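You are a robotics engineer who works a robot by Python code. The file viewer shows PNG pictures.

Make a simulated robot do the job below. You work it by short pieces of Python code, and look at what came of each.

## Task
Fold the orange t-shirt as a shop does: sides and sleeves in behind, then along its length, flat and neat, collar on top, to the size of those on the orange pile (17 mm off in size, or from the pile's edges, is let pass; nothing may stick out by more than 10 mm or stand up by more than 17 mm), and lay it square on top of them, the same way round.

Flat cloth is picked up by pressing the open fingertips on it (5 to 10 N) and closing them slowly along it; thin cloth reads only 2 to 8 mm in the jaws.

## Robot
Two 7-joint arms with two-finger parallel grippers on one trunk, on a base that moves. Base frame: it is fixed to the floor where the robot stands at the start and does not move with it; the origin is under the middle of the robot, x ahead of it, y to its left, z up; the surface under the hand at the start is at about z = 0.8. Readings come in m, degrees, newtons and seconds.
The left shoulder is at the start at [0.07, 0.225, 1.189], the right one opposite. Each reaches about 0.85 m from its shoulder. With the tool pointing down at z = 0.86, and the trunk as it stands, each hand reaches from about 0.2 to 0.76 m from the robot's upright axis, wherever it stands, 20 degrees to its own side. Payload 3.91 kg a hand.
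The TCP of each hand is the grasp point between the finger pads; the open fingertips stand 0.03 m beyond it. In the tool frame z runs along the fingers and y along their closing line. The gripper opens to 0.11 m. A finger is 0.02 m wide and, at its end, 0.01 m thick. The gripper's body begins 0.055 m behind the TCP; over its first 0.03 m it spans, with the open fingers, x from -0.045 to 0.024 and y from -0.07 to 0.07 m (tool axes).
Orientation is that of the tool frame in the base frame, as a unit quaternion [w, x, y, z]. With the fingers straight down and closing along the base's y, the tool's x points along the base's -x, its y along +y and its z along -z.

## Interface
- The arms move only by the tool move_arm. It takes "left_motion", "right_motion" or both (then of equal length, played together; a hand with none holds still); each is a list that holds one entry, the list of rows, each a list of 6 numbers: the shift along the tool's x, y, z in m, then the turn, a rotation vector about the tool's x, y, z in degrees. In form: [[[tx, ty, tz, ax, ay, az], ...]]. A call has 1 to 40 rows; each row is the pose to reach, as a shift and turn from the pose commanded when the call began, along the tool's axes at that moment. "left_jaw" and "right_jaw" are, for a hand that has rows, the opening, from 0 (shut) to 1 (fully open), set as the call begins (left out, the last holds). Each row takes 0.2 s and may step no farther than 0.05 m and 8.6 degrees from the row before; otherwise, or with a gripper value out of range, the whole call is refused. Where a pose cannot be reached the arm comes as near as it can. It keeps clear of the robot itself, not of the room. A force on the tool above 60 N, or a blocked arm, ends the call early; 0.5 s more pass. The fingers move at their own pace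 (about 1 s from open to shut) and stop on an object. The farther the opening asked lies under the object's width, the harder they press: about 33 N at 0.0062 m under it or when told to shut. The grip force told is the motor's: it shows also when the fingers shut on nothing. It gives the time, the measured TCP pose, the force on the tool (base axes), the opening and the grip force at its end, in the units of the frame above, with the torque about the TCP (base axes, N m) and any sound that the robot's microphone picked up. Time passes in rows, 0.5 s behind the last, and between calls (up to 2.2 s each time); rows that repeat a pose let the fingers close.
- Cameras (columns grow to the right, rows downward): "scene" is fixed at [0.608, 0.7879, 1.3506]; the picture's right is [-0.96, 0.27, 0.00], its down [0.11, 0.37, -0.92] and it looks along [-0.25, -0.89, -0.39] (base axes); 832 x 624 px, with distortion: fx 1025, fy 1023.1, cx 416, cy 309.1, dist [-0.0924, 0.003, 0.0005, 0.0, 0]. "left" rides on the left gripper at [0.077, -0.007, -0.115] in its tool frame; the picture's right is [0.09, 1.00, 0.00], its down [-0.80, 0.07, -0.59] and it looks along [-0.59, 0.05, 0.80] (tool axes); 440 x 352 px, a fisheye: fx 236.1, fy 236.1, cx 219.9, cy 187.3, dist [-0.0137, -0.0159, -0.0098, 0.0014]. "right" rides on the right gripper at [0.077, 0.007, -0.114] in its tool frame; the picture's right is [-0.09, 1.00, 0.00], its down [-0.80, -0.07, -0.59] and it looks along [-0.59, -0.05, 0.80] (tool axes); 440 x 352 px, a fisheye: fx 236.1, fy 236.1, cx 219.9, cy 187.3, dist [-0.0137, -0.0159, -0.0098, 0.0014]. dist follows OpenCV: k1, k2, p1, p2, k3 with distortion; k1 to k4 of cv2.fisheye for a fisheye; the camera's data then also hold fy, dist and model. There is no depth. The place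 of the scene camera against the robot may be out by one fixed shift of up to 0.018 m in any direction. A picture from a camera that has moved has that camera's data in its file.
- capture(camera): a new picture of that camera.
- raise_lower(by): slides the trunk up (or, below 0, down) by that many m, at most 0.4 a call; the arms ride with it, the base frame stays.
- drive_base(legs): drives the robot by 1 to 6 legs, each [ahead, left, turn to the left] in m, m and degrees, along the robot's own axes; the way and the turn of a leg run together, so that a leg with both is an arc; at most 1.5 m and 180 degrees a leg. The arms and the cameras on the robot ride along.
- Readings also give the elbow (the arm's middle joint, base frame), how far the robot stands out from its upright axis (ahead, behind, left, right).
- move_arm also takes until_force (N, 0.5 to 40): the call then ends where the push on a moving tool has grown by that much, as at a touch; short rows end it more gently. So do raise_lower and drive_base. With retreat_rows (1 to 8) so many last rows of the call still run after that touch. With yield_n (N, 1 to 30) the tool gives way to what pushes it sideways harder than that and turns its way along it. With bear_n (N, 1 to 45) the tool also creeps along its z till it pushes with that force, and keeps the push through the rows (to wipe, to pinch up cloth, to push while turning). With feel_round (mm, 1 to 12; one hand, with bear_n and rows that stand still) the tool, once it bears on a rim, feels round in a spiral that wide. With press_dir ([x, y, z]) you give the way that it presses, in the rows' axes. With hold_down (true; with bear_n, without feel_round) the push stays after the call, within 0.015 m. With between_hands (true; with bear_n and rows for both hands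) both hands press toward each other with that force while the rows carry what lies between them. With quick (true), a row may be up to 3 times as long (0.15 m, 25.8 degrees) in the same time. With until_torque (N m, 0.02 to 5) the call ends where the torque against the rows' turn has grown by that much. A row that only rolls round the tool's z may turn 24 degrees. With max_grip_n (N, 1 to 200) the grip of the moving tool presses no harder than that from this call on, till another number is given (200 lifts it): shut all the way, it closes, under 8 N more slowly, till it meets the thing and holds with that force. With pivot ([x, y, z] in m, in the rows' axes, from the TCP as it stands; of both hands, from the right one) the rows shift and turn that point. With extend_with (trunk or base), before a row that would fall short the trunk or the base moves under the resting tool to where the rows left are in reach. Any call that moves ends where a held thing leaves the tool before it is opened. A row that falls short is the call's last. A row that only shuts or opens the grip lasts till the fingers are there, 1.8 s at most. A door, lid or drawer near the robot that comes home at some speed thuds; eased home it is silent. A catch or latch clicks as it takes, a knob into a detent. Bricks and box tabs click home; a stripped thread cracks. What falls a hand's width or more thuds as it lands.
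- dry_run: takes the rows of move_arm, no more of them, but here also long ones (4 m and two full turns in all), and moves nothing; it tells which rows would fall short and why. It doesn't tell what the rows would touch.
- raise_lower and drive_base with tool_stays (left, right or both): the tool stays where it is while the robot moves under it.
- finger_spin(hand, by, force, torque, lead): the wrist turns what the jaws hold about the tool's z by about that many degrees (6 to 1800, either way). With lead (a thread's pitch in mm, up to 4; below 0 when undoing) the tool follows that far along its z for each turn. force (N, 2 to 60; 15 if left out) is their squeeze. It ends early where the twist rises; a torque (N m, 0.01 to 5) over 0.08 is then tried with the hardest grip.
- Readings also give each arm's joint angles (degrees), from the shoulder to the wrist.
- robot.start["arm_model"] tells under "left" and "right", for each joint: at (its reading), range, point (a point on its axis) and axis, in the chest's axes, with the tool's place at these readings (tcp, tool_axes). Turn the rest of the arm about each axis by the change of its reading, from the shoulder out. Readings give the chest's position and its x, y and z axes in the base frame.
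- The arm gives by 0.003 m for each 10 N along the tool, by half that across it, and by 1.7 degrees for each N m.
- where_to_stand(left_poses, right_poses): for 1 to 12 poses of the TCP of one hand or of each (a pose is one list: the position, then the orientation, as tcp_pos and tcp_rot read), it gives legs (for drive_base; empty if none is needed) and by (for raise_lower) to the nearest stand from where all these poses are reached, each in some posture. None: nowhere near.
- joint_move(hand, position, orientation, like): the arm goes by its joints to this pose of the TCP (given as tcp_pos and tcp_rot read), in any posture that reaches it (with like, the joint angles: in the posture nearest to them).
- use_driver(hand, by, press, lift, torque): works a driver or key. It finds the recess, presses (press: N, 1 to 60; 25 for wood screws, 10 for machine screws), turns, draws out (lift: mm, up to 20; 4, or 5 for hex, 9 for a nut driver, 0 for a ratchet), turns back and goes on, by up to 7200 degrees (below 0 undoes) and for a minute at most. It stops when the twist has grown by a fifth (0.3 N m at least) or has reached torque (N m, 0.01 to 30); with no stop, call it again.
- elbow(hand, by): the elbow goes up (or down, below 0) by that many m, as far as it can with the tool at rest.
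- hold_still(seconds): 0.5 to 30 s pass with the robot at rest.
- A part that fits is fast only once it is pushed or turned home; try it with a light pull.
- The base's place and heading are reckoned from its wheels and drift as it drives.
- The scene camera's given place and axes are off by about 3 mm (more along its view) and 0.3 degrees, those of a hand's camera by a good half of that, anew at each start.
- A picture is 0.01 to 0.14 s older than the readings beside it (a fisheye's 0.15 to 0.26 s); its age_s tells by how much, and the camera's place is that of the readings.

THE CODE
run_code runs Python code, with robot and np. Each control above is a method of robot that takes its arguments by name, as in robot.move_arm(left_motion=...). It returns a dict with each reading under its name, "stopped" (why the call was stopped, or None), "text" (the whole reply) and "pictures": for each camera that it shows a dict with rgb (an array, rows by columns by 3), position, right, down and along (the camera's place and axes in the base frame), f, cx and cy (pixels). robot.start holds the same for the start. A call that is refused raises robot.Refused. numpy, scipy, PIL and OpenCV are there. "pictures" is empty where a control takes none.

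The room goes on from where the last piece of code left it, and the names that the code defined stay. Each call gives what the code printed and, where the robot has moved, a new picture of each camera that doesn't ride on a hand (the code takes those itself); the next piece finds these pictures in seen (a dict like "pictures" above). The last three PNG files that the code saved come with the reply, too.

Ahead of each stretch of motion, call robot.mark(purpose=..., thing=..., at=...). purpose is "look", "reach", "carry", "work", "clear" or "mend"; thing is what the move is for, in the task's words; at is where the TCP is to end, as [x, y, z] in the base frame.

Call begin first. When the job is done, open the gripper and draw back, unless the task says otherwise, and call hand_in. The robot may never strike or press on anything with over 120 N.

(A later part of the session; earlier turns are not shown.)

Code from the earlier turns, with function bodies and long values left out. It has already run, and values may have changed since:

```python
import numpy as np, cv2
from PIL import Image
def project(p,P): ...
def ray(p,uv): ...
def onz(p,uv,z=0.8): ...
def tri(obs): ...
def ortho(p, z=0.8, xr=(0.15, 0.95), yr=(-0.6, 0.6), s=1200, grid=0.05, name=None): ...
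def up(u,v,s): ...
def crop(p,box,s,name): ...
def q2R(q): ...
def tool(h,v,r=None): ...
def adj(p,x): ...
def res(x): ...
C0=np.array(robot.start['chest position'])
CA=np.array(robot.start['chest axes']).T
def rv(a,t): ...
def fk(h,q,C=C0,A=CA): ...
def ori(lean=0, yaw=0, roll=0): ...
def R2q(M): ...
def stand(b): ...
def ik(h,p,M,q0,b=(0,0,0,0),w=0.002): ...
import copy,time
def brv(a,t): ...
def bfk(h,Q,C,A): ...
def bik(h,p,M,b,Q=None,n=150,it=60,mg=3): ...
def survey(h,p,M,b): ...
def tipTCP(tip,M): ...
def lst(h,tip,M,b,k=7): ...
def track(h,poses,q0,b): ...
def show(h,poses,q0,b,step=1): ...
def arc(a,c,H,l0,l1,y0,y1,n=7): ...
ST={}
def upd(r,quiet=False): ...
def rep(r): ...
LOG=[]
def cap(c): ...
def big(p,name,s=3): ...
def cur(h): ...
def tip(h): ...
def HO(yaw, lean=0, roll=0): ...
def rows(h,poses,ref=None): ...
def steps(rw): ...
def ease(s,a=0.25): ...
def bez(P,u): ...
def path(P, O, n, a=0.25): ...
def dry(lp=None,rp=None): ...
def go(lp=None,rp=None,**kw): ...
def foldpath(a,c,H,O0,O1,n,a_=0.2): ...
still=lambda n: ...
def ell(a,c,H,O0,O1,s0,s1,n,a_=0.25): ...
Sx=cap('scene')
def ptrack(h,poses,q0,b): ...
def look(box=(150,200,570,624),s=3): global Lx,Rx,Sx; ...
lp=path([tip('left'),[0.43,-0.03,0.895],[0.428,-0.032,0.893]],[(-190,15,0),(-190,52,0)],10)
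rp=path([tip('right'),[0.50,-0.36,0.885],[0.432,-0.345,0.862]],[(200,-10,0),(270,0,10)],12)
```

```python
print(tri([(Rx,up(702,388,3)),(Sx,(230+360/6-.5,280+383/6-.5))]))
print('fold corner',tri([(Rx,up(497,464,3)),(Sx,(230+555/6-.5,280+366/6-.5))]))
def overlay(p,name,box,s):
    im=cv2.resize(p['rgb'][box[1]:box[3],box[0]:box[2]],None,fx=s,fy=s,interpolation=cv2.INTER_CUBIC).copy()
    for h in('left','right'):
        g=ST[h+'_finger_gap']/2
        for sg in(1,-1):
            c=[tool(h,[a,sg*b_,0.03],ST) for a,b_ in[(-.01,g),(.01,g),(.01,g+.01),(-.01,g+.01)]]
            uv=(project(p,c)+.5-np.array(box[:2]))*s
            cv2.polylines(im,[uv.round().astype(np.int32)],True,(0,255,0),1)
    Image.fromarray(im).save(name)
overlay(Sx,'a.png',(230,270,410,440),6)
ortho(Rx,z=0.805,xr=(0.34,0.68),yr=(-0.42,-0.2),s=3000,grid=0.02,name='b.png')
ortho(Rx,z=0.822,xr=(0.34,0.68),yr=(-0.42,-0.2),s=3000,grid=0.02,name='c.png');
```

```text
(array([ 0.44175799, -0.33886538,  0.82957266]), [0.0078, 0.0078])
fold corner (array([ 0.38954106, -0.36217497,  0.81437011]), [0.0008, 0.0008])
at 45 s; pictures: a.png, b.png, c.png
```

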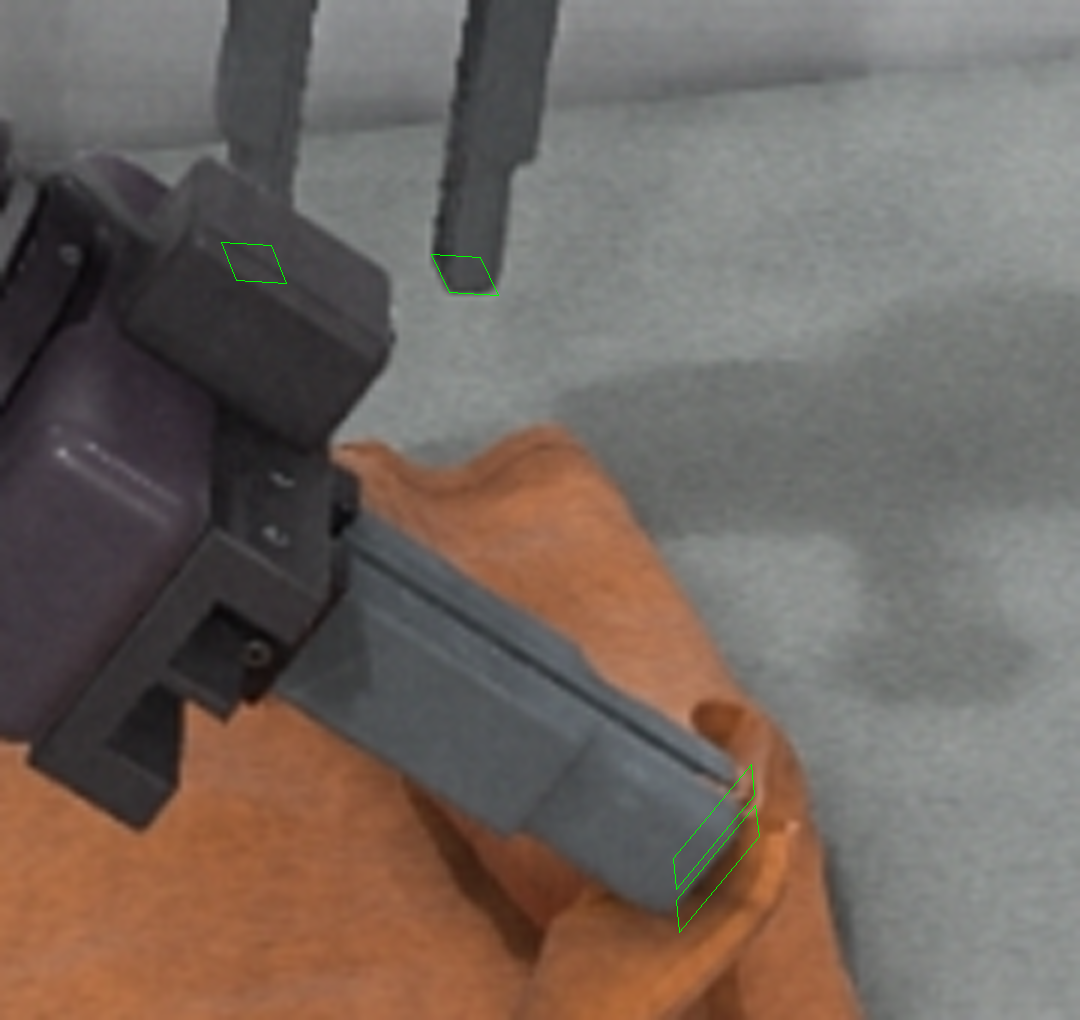

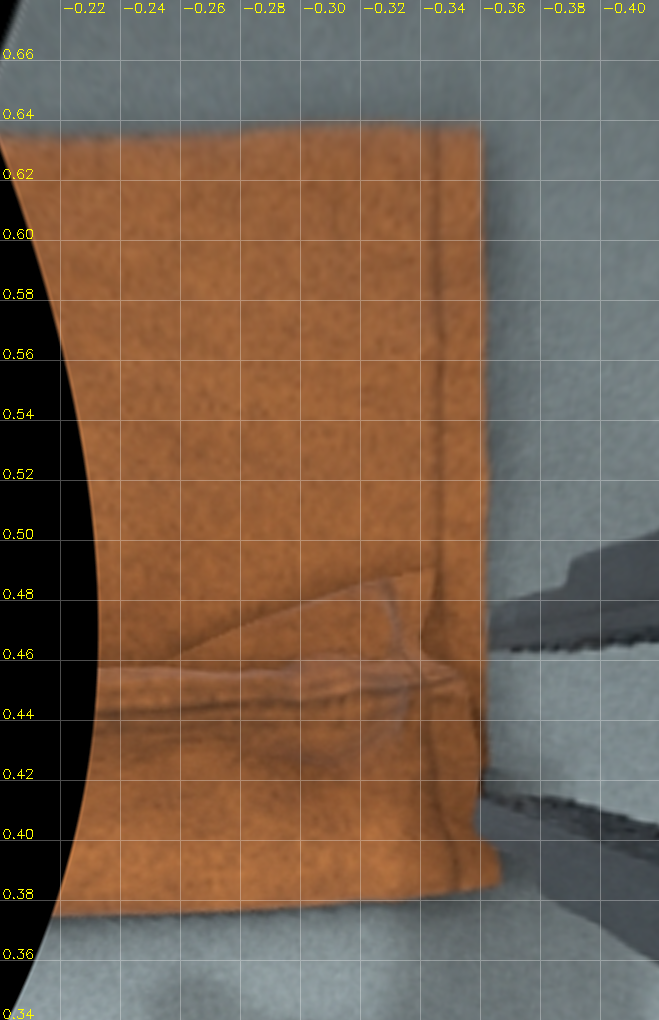

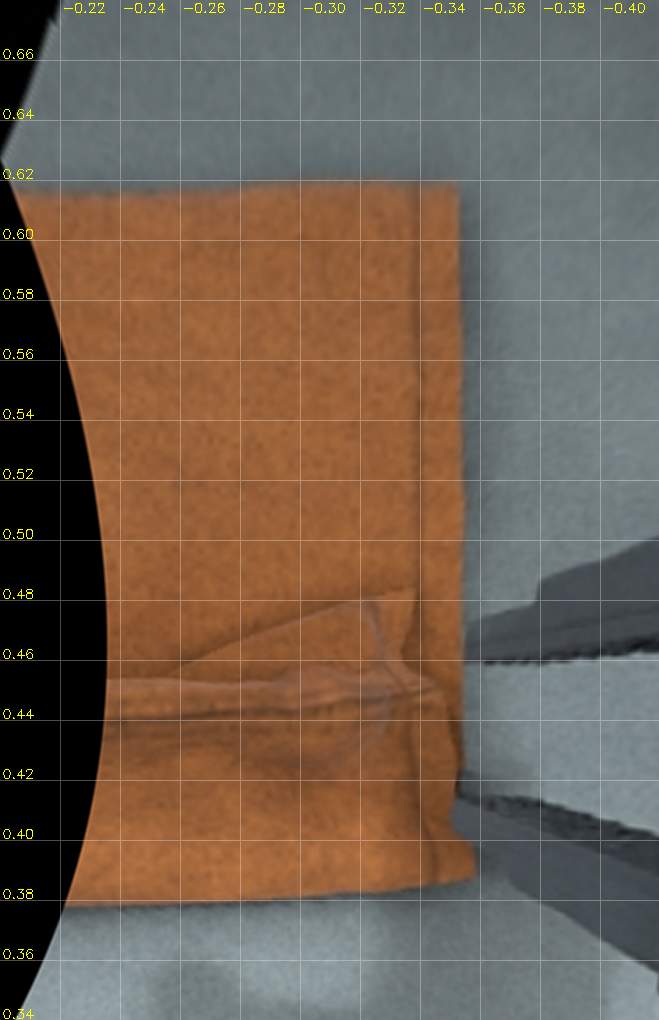

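```python
for rl in (0,6,12):
    rp=path([tip('right'),[0.448,-0.335,0.809]],[(270,0,10),(270,0,0)],4)+path([[0.448,-0.335,0.809],[0.43,-0.335,0.865],[0.368,-0.335,0.853]],[(270,0,0),(270,0,rl)],8)+path([[0.368,-0.335,0.853],[0.41,-0.335,0.855],[0.43,-0.335,0.82]],[(270,0,rl),(270,0,0)],8)
    dry(None,rp)
lp=path([tip('left'),[0.40,-0.034,0.94],[0.345,-0.034,0.937]],[(-190,52,0),(-180,45,0)],8)+path([[0.345,-0.034,0.937],[0.40,-0.034,0.935],[0.428,-0.032,0.89]],[(-180,45,0),(-190,55,0)],8)+path([[0.428,-0.032,0.89],[0.50,-0.035,0.835]],[(-190,55,0),(-195,45,0)],8)
dry(lp)
```

```text
steps R (np.float64(0.019), np.float64(3.3))
every row is in reach
steps R (np.float64(0.019), np.float64(3.3))
every row is in reach
steps R (np.float64(0.019), np.float64(3.3))
every row is in reach
steps L (np.float64(0.017), np.float64(2.4))
left hand would fall short: row 20, 21, 22, 23, 24 (row 20: joint 3, 5 at its end (1 is at the shoulder); short by 0.016 m and 2.0 degrees; the last pose is in reach with the trunk moved by 0.1 m; with extend_with the robot looks for a place from which the rows are in reach)
at 45 s; pictures: scene
```

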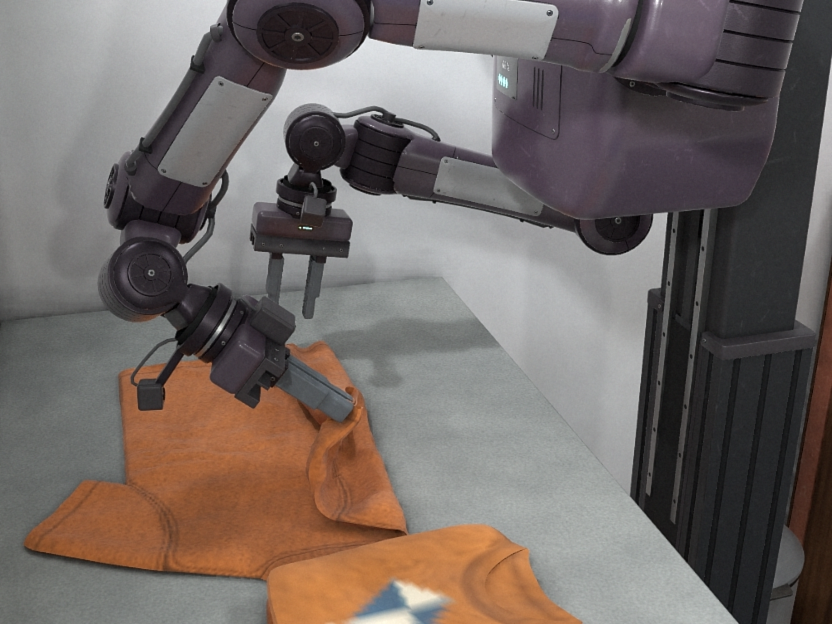

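```python
robot.mark(purpose='mend',thing='side seam at the near hem corner of the orange t-shirt',at=[0.448,-0.335,0.839])
rp=path([tip('right'),[0.448,-0.335,0.84],[0.448,-0.335,0.8095]],[(270,0,10),(270,0,0),(270,0,0)],6)
go(None,rp)
Ra=cap('right')
r=upd(robot.move_arm(right_motion=still(5),right_jaw=0,max_grip_n=20))
Rb=cap('right')
crop(Ra,(120,20,320,200),6,'a.png');crop(Rb,(120,20,320,200),6,'b.png')
```

```text
t 47.3 stopped None base [0.1064, -0.0879, 0.0] chest [0.1099, -0.0926, 1.2515] out [0.55, 0.26, 0.28, 0.29]
  l tip [0.4278, -0.032, 0.8936] z [-0.77, 0.14, -0.62] x [0.61, -0.11, -0.78] F [0.9, 0.1, 0.4] gap 0.0034 grip 31.8 q [99.4, -6.6, -139.7, 75.5, -70.9, 68.8, -35.6] el [0.471, 0.086, 1.285]
  r tip [0.4488, -0.3351, 0.811] z [0.0, -0.0, -1.0] x [0.0, 1.0, 0.0] F [1.6, 0.7, -1.7] gap 0.0328 grip 0.0 q [-19.9, -2.9, 5.0, 124.3, -4.2, -104.0, 88.4] el [0.093, -0.303, 0.963]
  extra {"right joints allow a turn about the tool's z of": [110.0, -50.0], 'stops so far': 1}
t 49.9 stopped None base [0.1064, -0.0879, 0.0] chest [0.1099, -0.0927, 1.2515] out [0.55, 0.26, 0.28, 0.29]
  l tip [0.4279, -0.032, 0.8936] z [-0.77, 0.14, -0.62] x [0.61, -0.11, -0.78] F [0.8, 0.1, 0.3] gap 0.0034 grip 31.2 q [99.4, -6.6, -139.7, 75.5, -70.9, 68.8, -35.6] el [0.471, 0.086, 1.285]
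  r tip [0.4487, -0.3357, 0.8111] z [0.0, 0.0, -1.0] x [-0.0, 1.0, 0.0] F [1.7, 0.8, -1.1] gap 0.0022 grip 19.9 q [-19.9, -3.1, 5.3, 124.4, -4.1, -103.9, 88.0] el [0.092, -0.302, 0.963]
  extra {'left_mean force': [0.82, 0.06, 0.3], 'right_mean force': [1.64, 0.99, -1.22], "right joints allow a turn about the tool's z of": [110.0, -50.0], 'stops so far': 1}
at 50 s; pictures: scene, a.png, b.png
```

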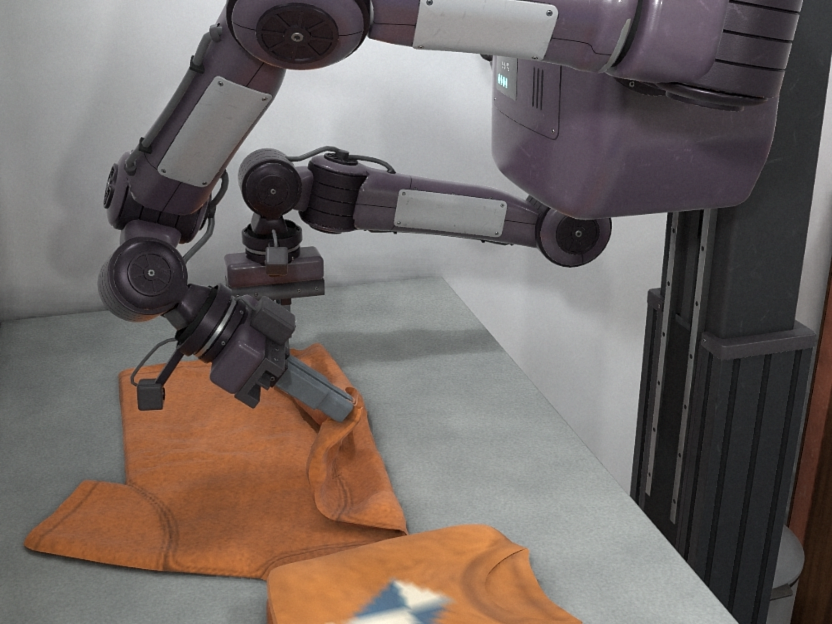

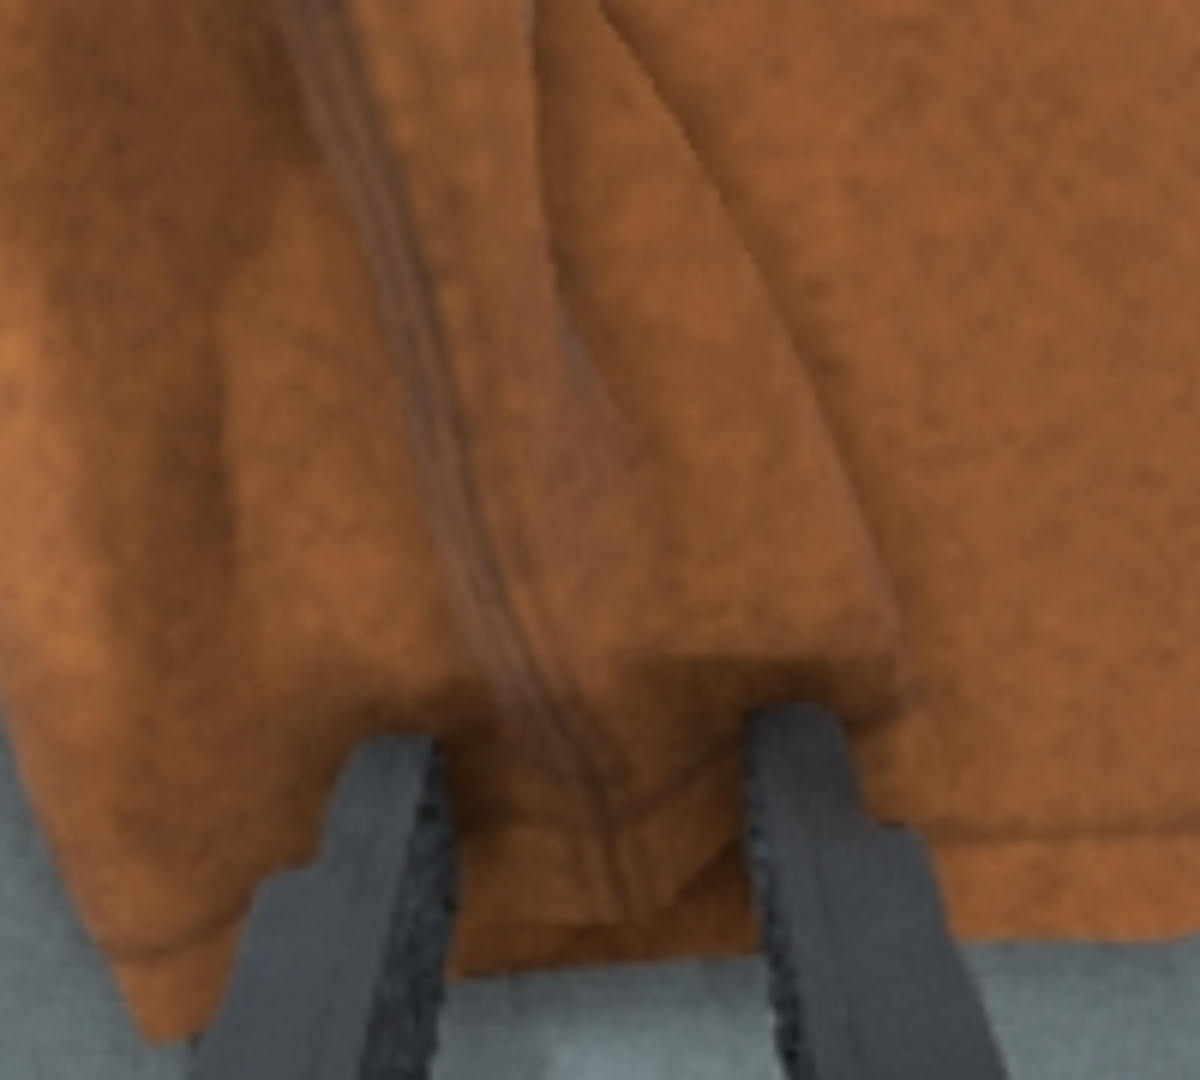

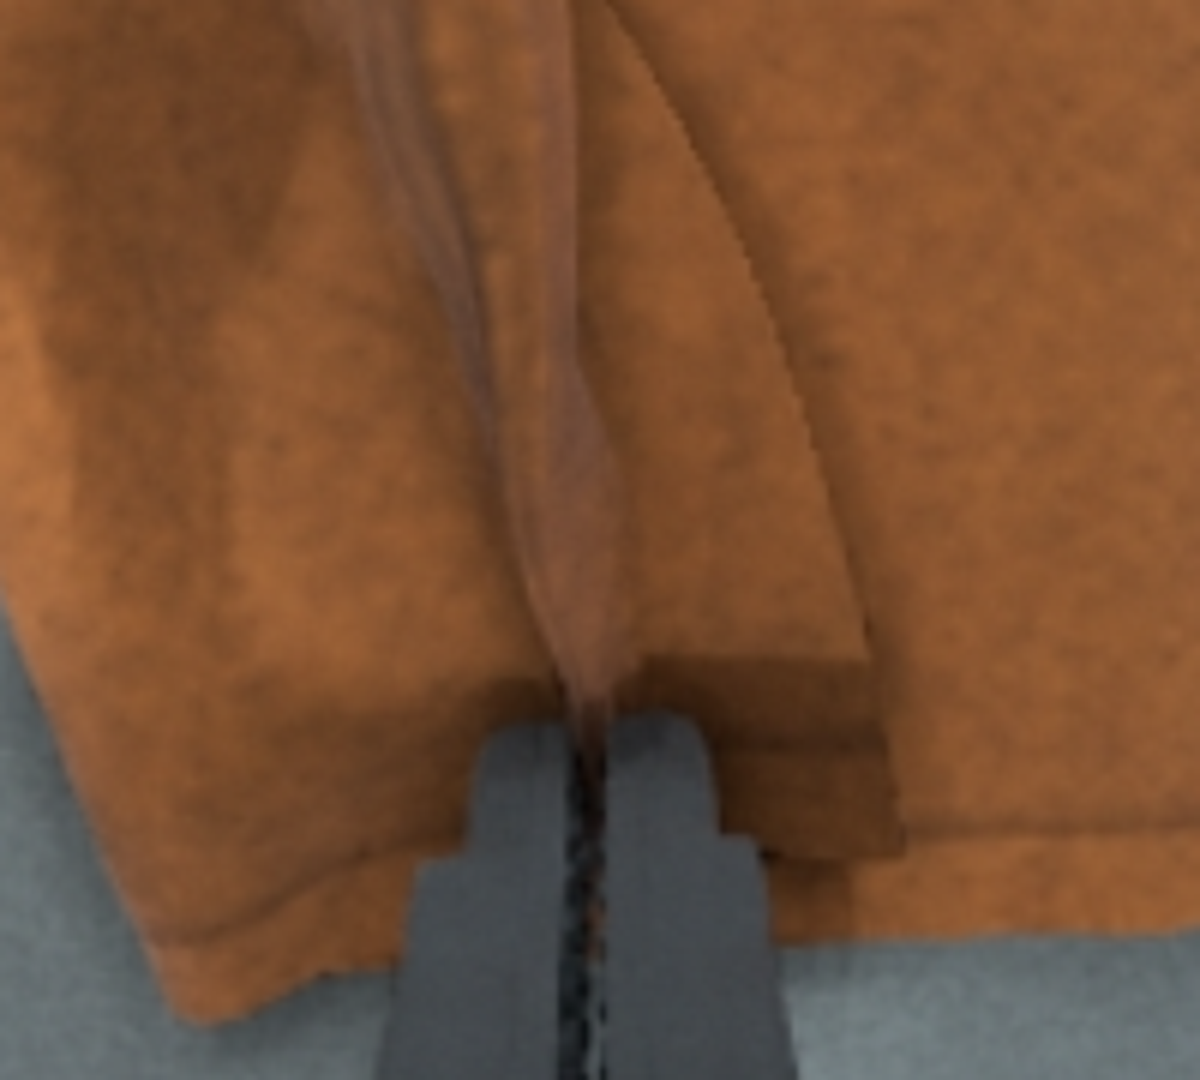

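```python
robot.mark(purpose='mend',thing='re-lay the near side flap of the orange t-shirt',at=[0.37,-0.034,0.955])
rp=path([tip('right'),[0.44,-0.336,0.855],[0.40,-0.338,0.878],[0.362,-0.338,0.866]],[(270,0,0),(270,0,6)],12)
lp=path([tip('left'),[0.405,-0.034,0.925],[0.375,-0.036,0.942],[0.345,-0.036,0.938]],[(-190,52,0),(-176,48,0)],12)
dry(lp,rp)
r=go(lp,rp)
look()
ortho(Sx,z=0.805,xr=(0.25,0.76),yr=(-0.42,0.12),s=2000,name='c.png');
```

```text
steps L (np.float64(0.012), np.float64(1.6))
steps R (np.float64(0.013), np.float64(0.7))
every row is in reach
t 53.8 stopped None base [0.1064, -0.0879, 0.0] chest [0.1094, -0.093, 1.2519] out [0.46, 0.26, 0.39, 0.52]
  l tip [0.3447, -0.0364, 0.9385] z [-0.75, -0.05, -0.67] x [0.66, 0.04, -0.75] F [1.4, -1.2, -0.4] gap 0.0032 grip 31.7 q [97.5, 21.8, -116.6, 107.5, -67.6, 47.8, -3.3] el [0.46, 0.228, 1.28]
  r tip [0.3634, -0.3384, 0.8653] z [0.1, 0.0, -1.0] x [-0.0, 1.0, 0.0] F [1.5, -0.4, -0.4] gap 0.0022 grip 20.1 q [-23.0, 47.7, -33.2, 143.8, 84.2, -106.4, 60.0] el [0.109, -0.531, 1.052]
  extra {"left joints allow a turn about the tool's z of": [190.0, -180.0], "right joints allow a turn about the tool's z of": [0.0, -40.0], 'stops so far': 1}
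at 54 s; pictures: scene, a.png, b.png, c.png
```

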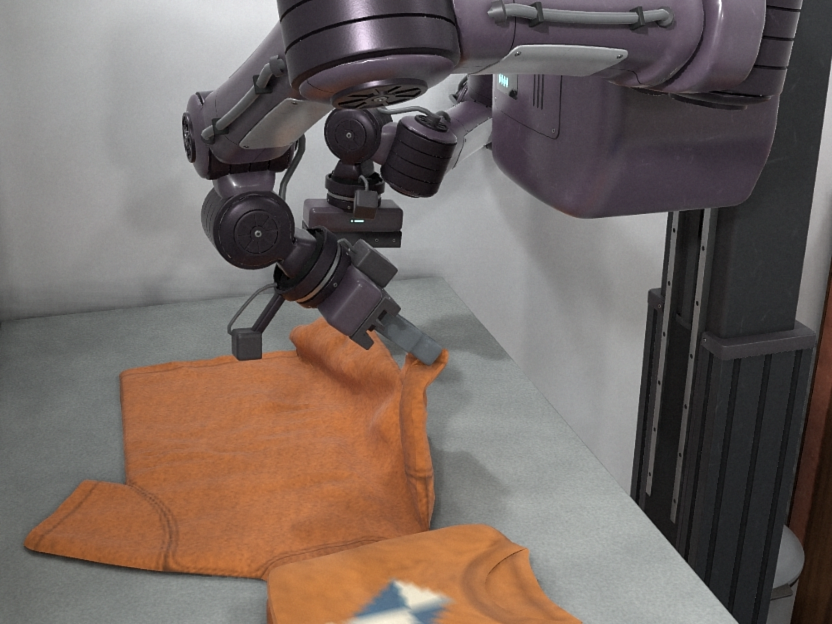

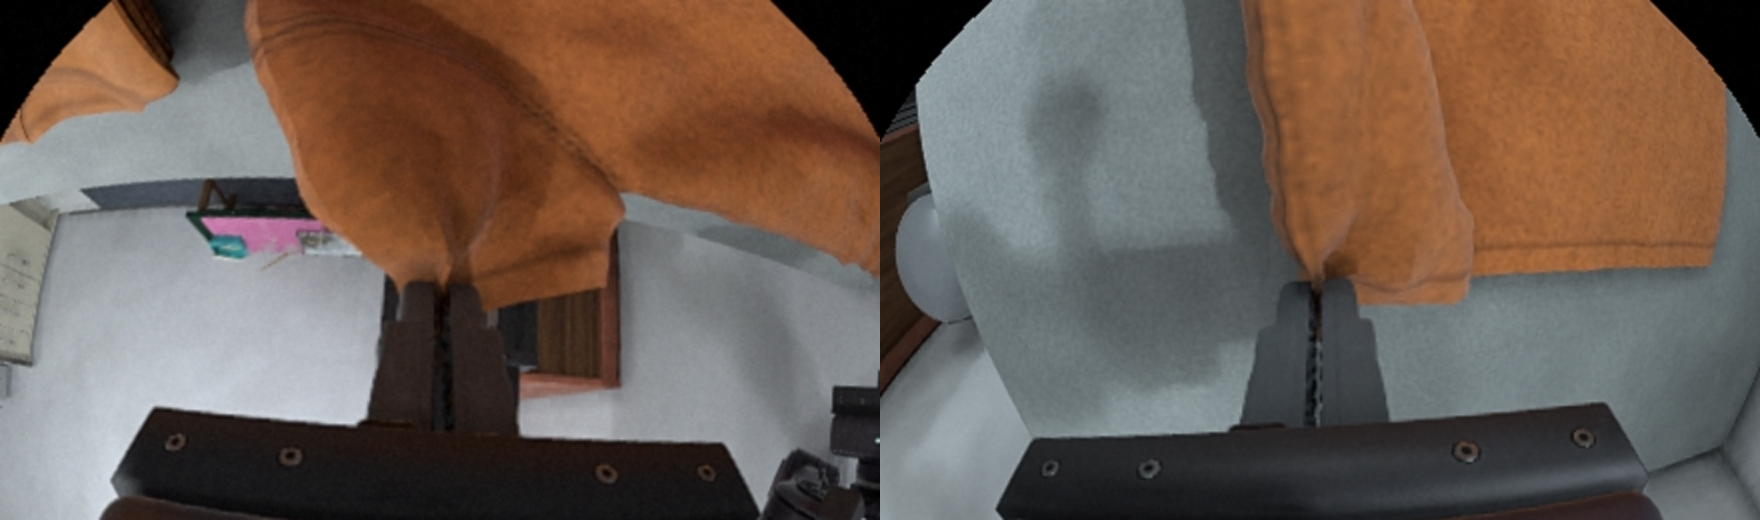

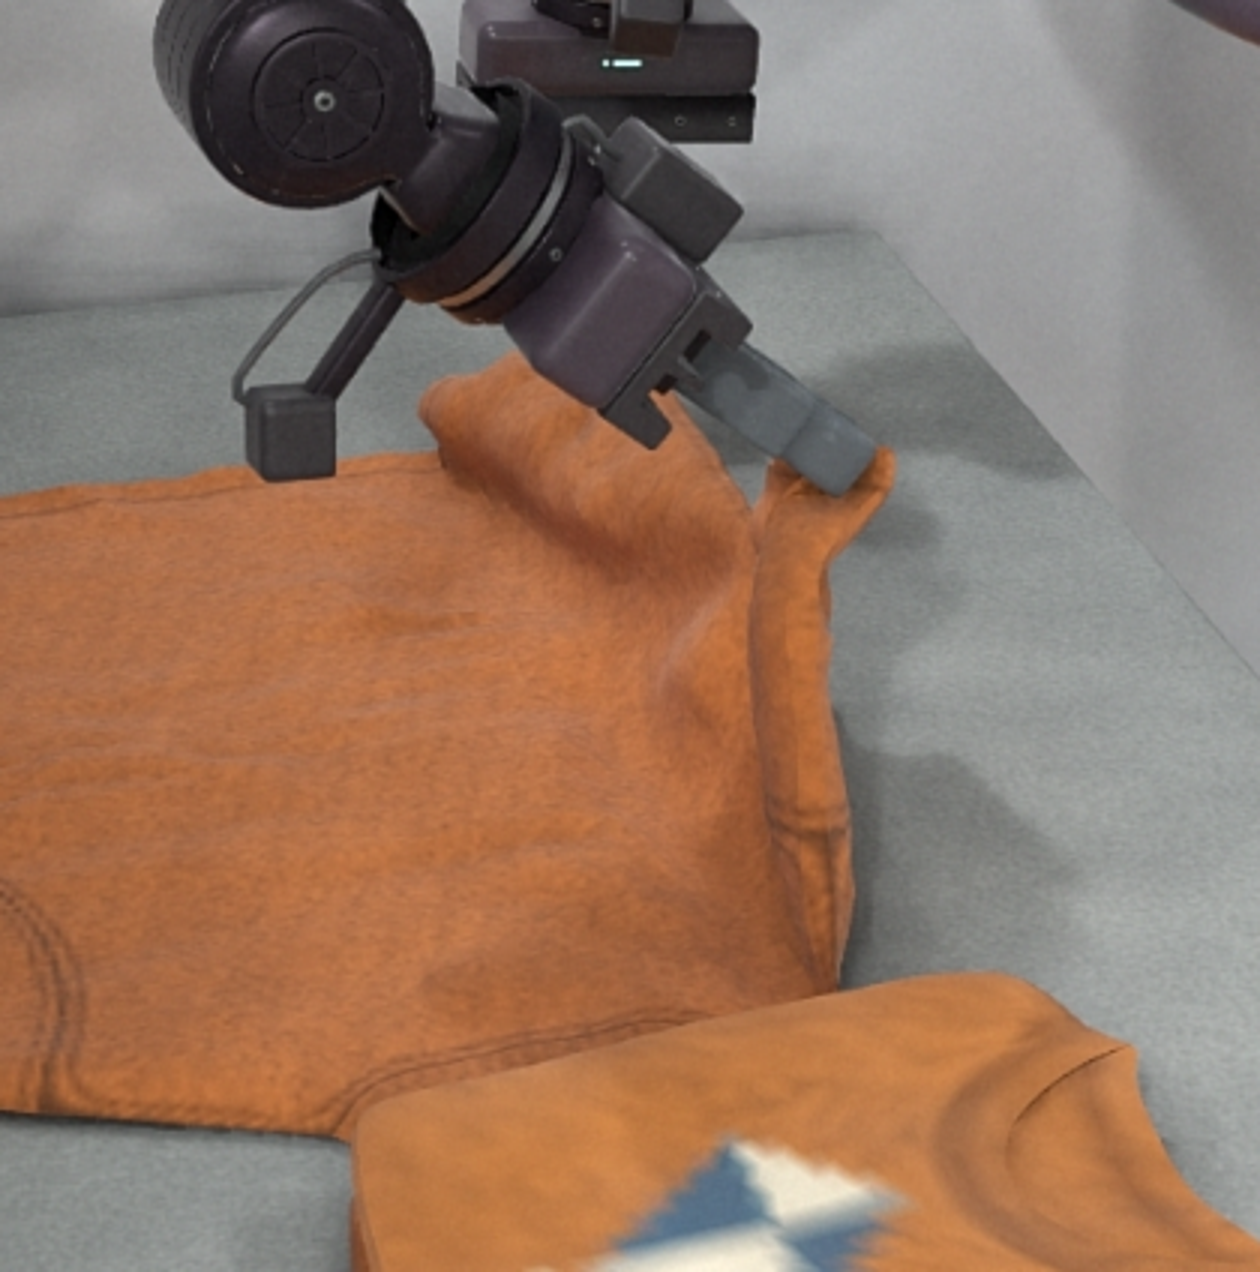

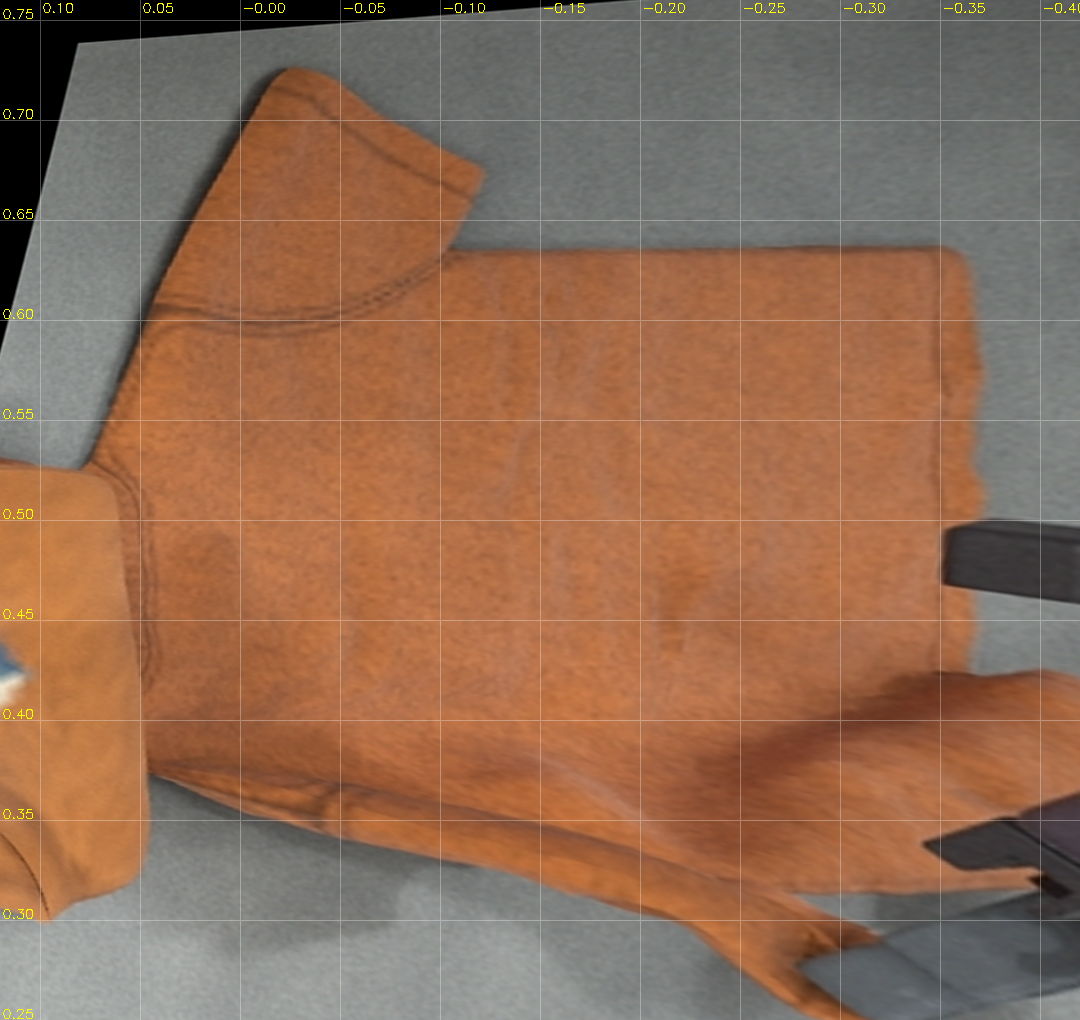

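```python
def curb():
    bx,by,bh=ST['robot x, y, heading'];return (bx,by,bh,ST['chest position'][2]-C0[2])
b=curb();print(b)
for h in('left','right'):
    C,A=stand(b);p,Mm,P=fk(h,ST[h+'_joint angles'],C,A);print(h,np.round(p-cur(h)[0],4),np.round(P[3],3))
Q=np.array([ST['right_joint angles']]);QL=np.array([ST['left_joint angles']])
for dz in np.arange(0,0.13,0.02):
    bb=(b[0],b[1],b[2],b[3]+dz)
    _,_,Q,e=bik('right',*cur('right'),bb,Q=Q,it=20,mg=0);_,_,QL,e2=bik('left',*cur('left'),bb,Q=QL,it=20,mg=0)
    C,A=stand(bb);print(round(dz,2),Q[0].astype(int),np.round(fk('right',Q[0],C,A)[2][3],3),round(e[0],4),QL[0].astype(int),round(e2[0],4))
lst('right',[0.335,-0.338,0.845],HO(270,0,6),(b[0],b[1],0,b[3]+0.1))
Rw=LOG[[i for i,l in enumerate(LOG) if l[0]=='right' and abs(l[1]-38.9)<0.2][0]][2]
print('table edge',onz(Rw,[up(1162,300,3),up(1100,480,3)],0.8),'wall foot',onz(Rw,[up(1200,300,3),up(1140,480,3)],0.8))
```

```text
(0.1064, -0.0879, 0.0, np.float64(0.06230000000000002))
left [-0.0144  0.0136  0.0057] [0.46  0.232 1.28 ]
right [-0.0105 -0.0071 -0.0074] [ 0.11  -0.527  1.051]
0.0 [ -18   48  -34  143   79 -109   66] [ 0.126 -0.53   1.049] 0.0 [  96   17 -117  101  -68   50   -5] 0.0
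0.02 [ -19   45  -35  140   81 -106   61] [ 0.117 -0.517  1.059] 0.0 [  94   16 -119   99  -67   48   -6] 0.0
0.04 [ -21   40  -34  136   83 -103   56] [ 0.107 -0.501  1.067] 0.0 [  92   14 -120   97  -65   47   -7] 0.0
0.06 [-23  34 -30 133  83 -99  49] [ 0.089 -0.473  1.072] 0.0 [  90   13 -122   94  -64   46   -8] 0.0
0.08 [-26  26 -26 129  83 -95  42] [ 0.071 -0.436  1.078] 0.0 [  88   12 -124   92  -63   45  -10] 0.0
0.1 [-28  15 -21 126  83 -90  32] [ 0.056 -0.387  1.086] 0.0 [  86   10 -125   89  -62   45  -11] 0.0
0.12 [-29   0 -12 122  82 -82  18] [ 0.048 -0.311  1.099] 0.0 [  84    9 -127   86  -61   44  -12] 0.0
right [0.335, -0.338, 0.845] (0.1064, -0.0879, 0, np.float64(0.16230000000000003)) 265
    -20 [0.03, -0.21, 1.11] [-34, -20, -2, 126, 74, -71, 5]
    0 [-0.03, -0.3, 1.13] [-47, -2, 1, 130, 4, -77, 82]
    49 [0.07, -0.51, 1.15] [-31, 40, -5, 126, -71, -61, -168]
    53 [0.08, -0.52, 1.15] [-30, 44, -8, 127, -70, -60, -166]
    76 [0.16, -0.58, 1.21] [-12, 63, -32, 128, -60, -51, -152]
    85 [0.19, -0.59, 1.23] [2, 68, -50, 128, -56, -49, -147]
    100 [0.26, -0.59, 1.27] [45, 71, -98, 129, -48, -44, -138]
table edge [[ 0.68023652 -0.58108334  0.8       ]
 [ 0.59884784 -0.58342894  0.8       ]] wall foot [[ 0.69060051 -0.60225083  0.8       ]
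 [ 0.60603674 -0.60499522  0.8       ]]
at 54 s; pictures: none, as the robot has not moved
```

```python
AM=copy.deepcopy(robot.start['arm_model']);OFF=np.array([0.012,-0.0097,-0.005])
def stand(b):
    M=rv([0,0,1],np.radians(b[2]));return M@(C0+OFF)+[b[0],b[1],b[3]],M@CA
for h in('left','right'):
    C,A=stand(curb());print(h,np.round(fk(h,ST[h+'_joint angles'],C,A)[0]-cur(h)[0],4))
r=upd(robot.raise_lower(by=0.10,tool_stays='both'))
rp=path([tip('right'),[0.333,-0.34,0.85]],[(270,0,6),(270,0,10)],6)
lp=path([tip('left'),[0.328,-0.038,0.932]],[(-176,48,0),(-176,45,0)],6)
dry(lp,rp)
```

```text
left [ 0.0098 -0.0048 -0.005 ]
right [ 0.0102 -0.0048 -0.0047]
t 56.0 stopped None base [0.1064, -0.0879, 0.0] chest [0.1093, -0.0924, 1.3509] out [0.46, 0.26, 0.36, 0.29]
  l tip [0.3448, -0.0361, 0.9381] z [-0.74, -0.05, -0.67] x [0.67, 0.04, -0.75] F [-0.1, -0.4, -0.2] gap 0.0032 grip 31.4 q [86.8, 15.5, -124.2, 95.4, -62.4, 41.4, -9.7] el [0.468, 0.197, 1.323]
  r tip [0.3623, -0.3371, 0.8662] z [0.1, 0.0, -0.99] x [-0.0, 1.0, -0.0] F [1.9, 0.3, -1.0] gap 0.0022 grip 19.4 q [-32.1, 1.2, -12.0, 126.8, 82.7, -83.5, 17.4] el [0.033, -0.319, 1.086]
  extra {'stops so far': 1}
steps L (np.float64(0.004), np.float64(0.7))
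steps R (np.float64(0.008), np.float64(0.9))
every row is in reach
at 56 s; pictures: scene
```

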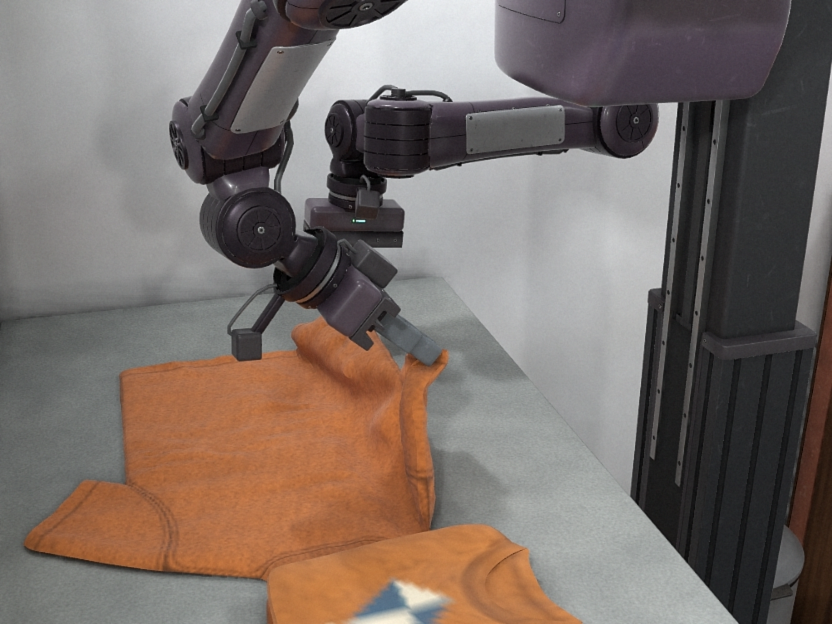

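```python
OFF=np.array([0.002,-0.005,0.0])
r=go(lp,rp)
look()
big(Rx,'c.png')
```

```text
t 59.4 stopped None base [0.1064, -0.0879, 0.0] chest [0.1087, -0.0919, 1.3515] out [0.44, 0.26, 0.37, 0.29]
  l tip [0.3284, -0.0374, 0.9324] z [-0.71, -0.05, -0.71] x [0.7, 0.05, -0.71] F [0.3, -2.0, -1.8] gap 0.0032 grip 31.4 q [85.9, 17.5, -123.1, 100.6, -60.6, 35.0, -5.7] el [0.465, 0.208, 1.32]
  r tip [0.3328, -0.3396, 0.8504] z [0.17, -0.0, -0.99] x [0.0, 1.0, -0.0] F [2.7, 1.0, -0.2] gap 0.0022 grip 19.6 q [-52.8, -7.5, 9.8, 132.2, -14.6, -68.8, 92.5] el [-0.049, -0.281, 1.156]
  extra {"left joints allow a turn about the tool's z of": [180.0, -180.0], "right joints allow a turn about the tool's z of": [10.0, -360.0], 'stops so far': 1}
at 60 s; pictures: scene, a.png, b.png, c.png
```

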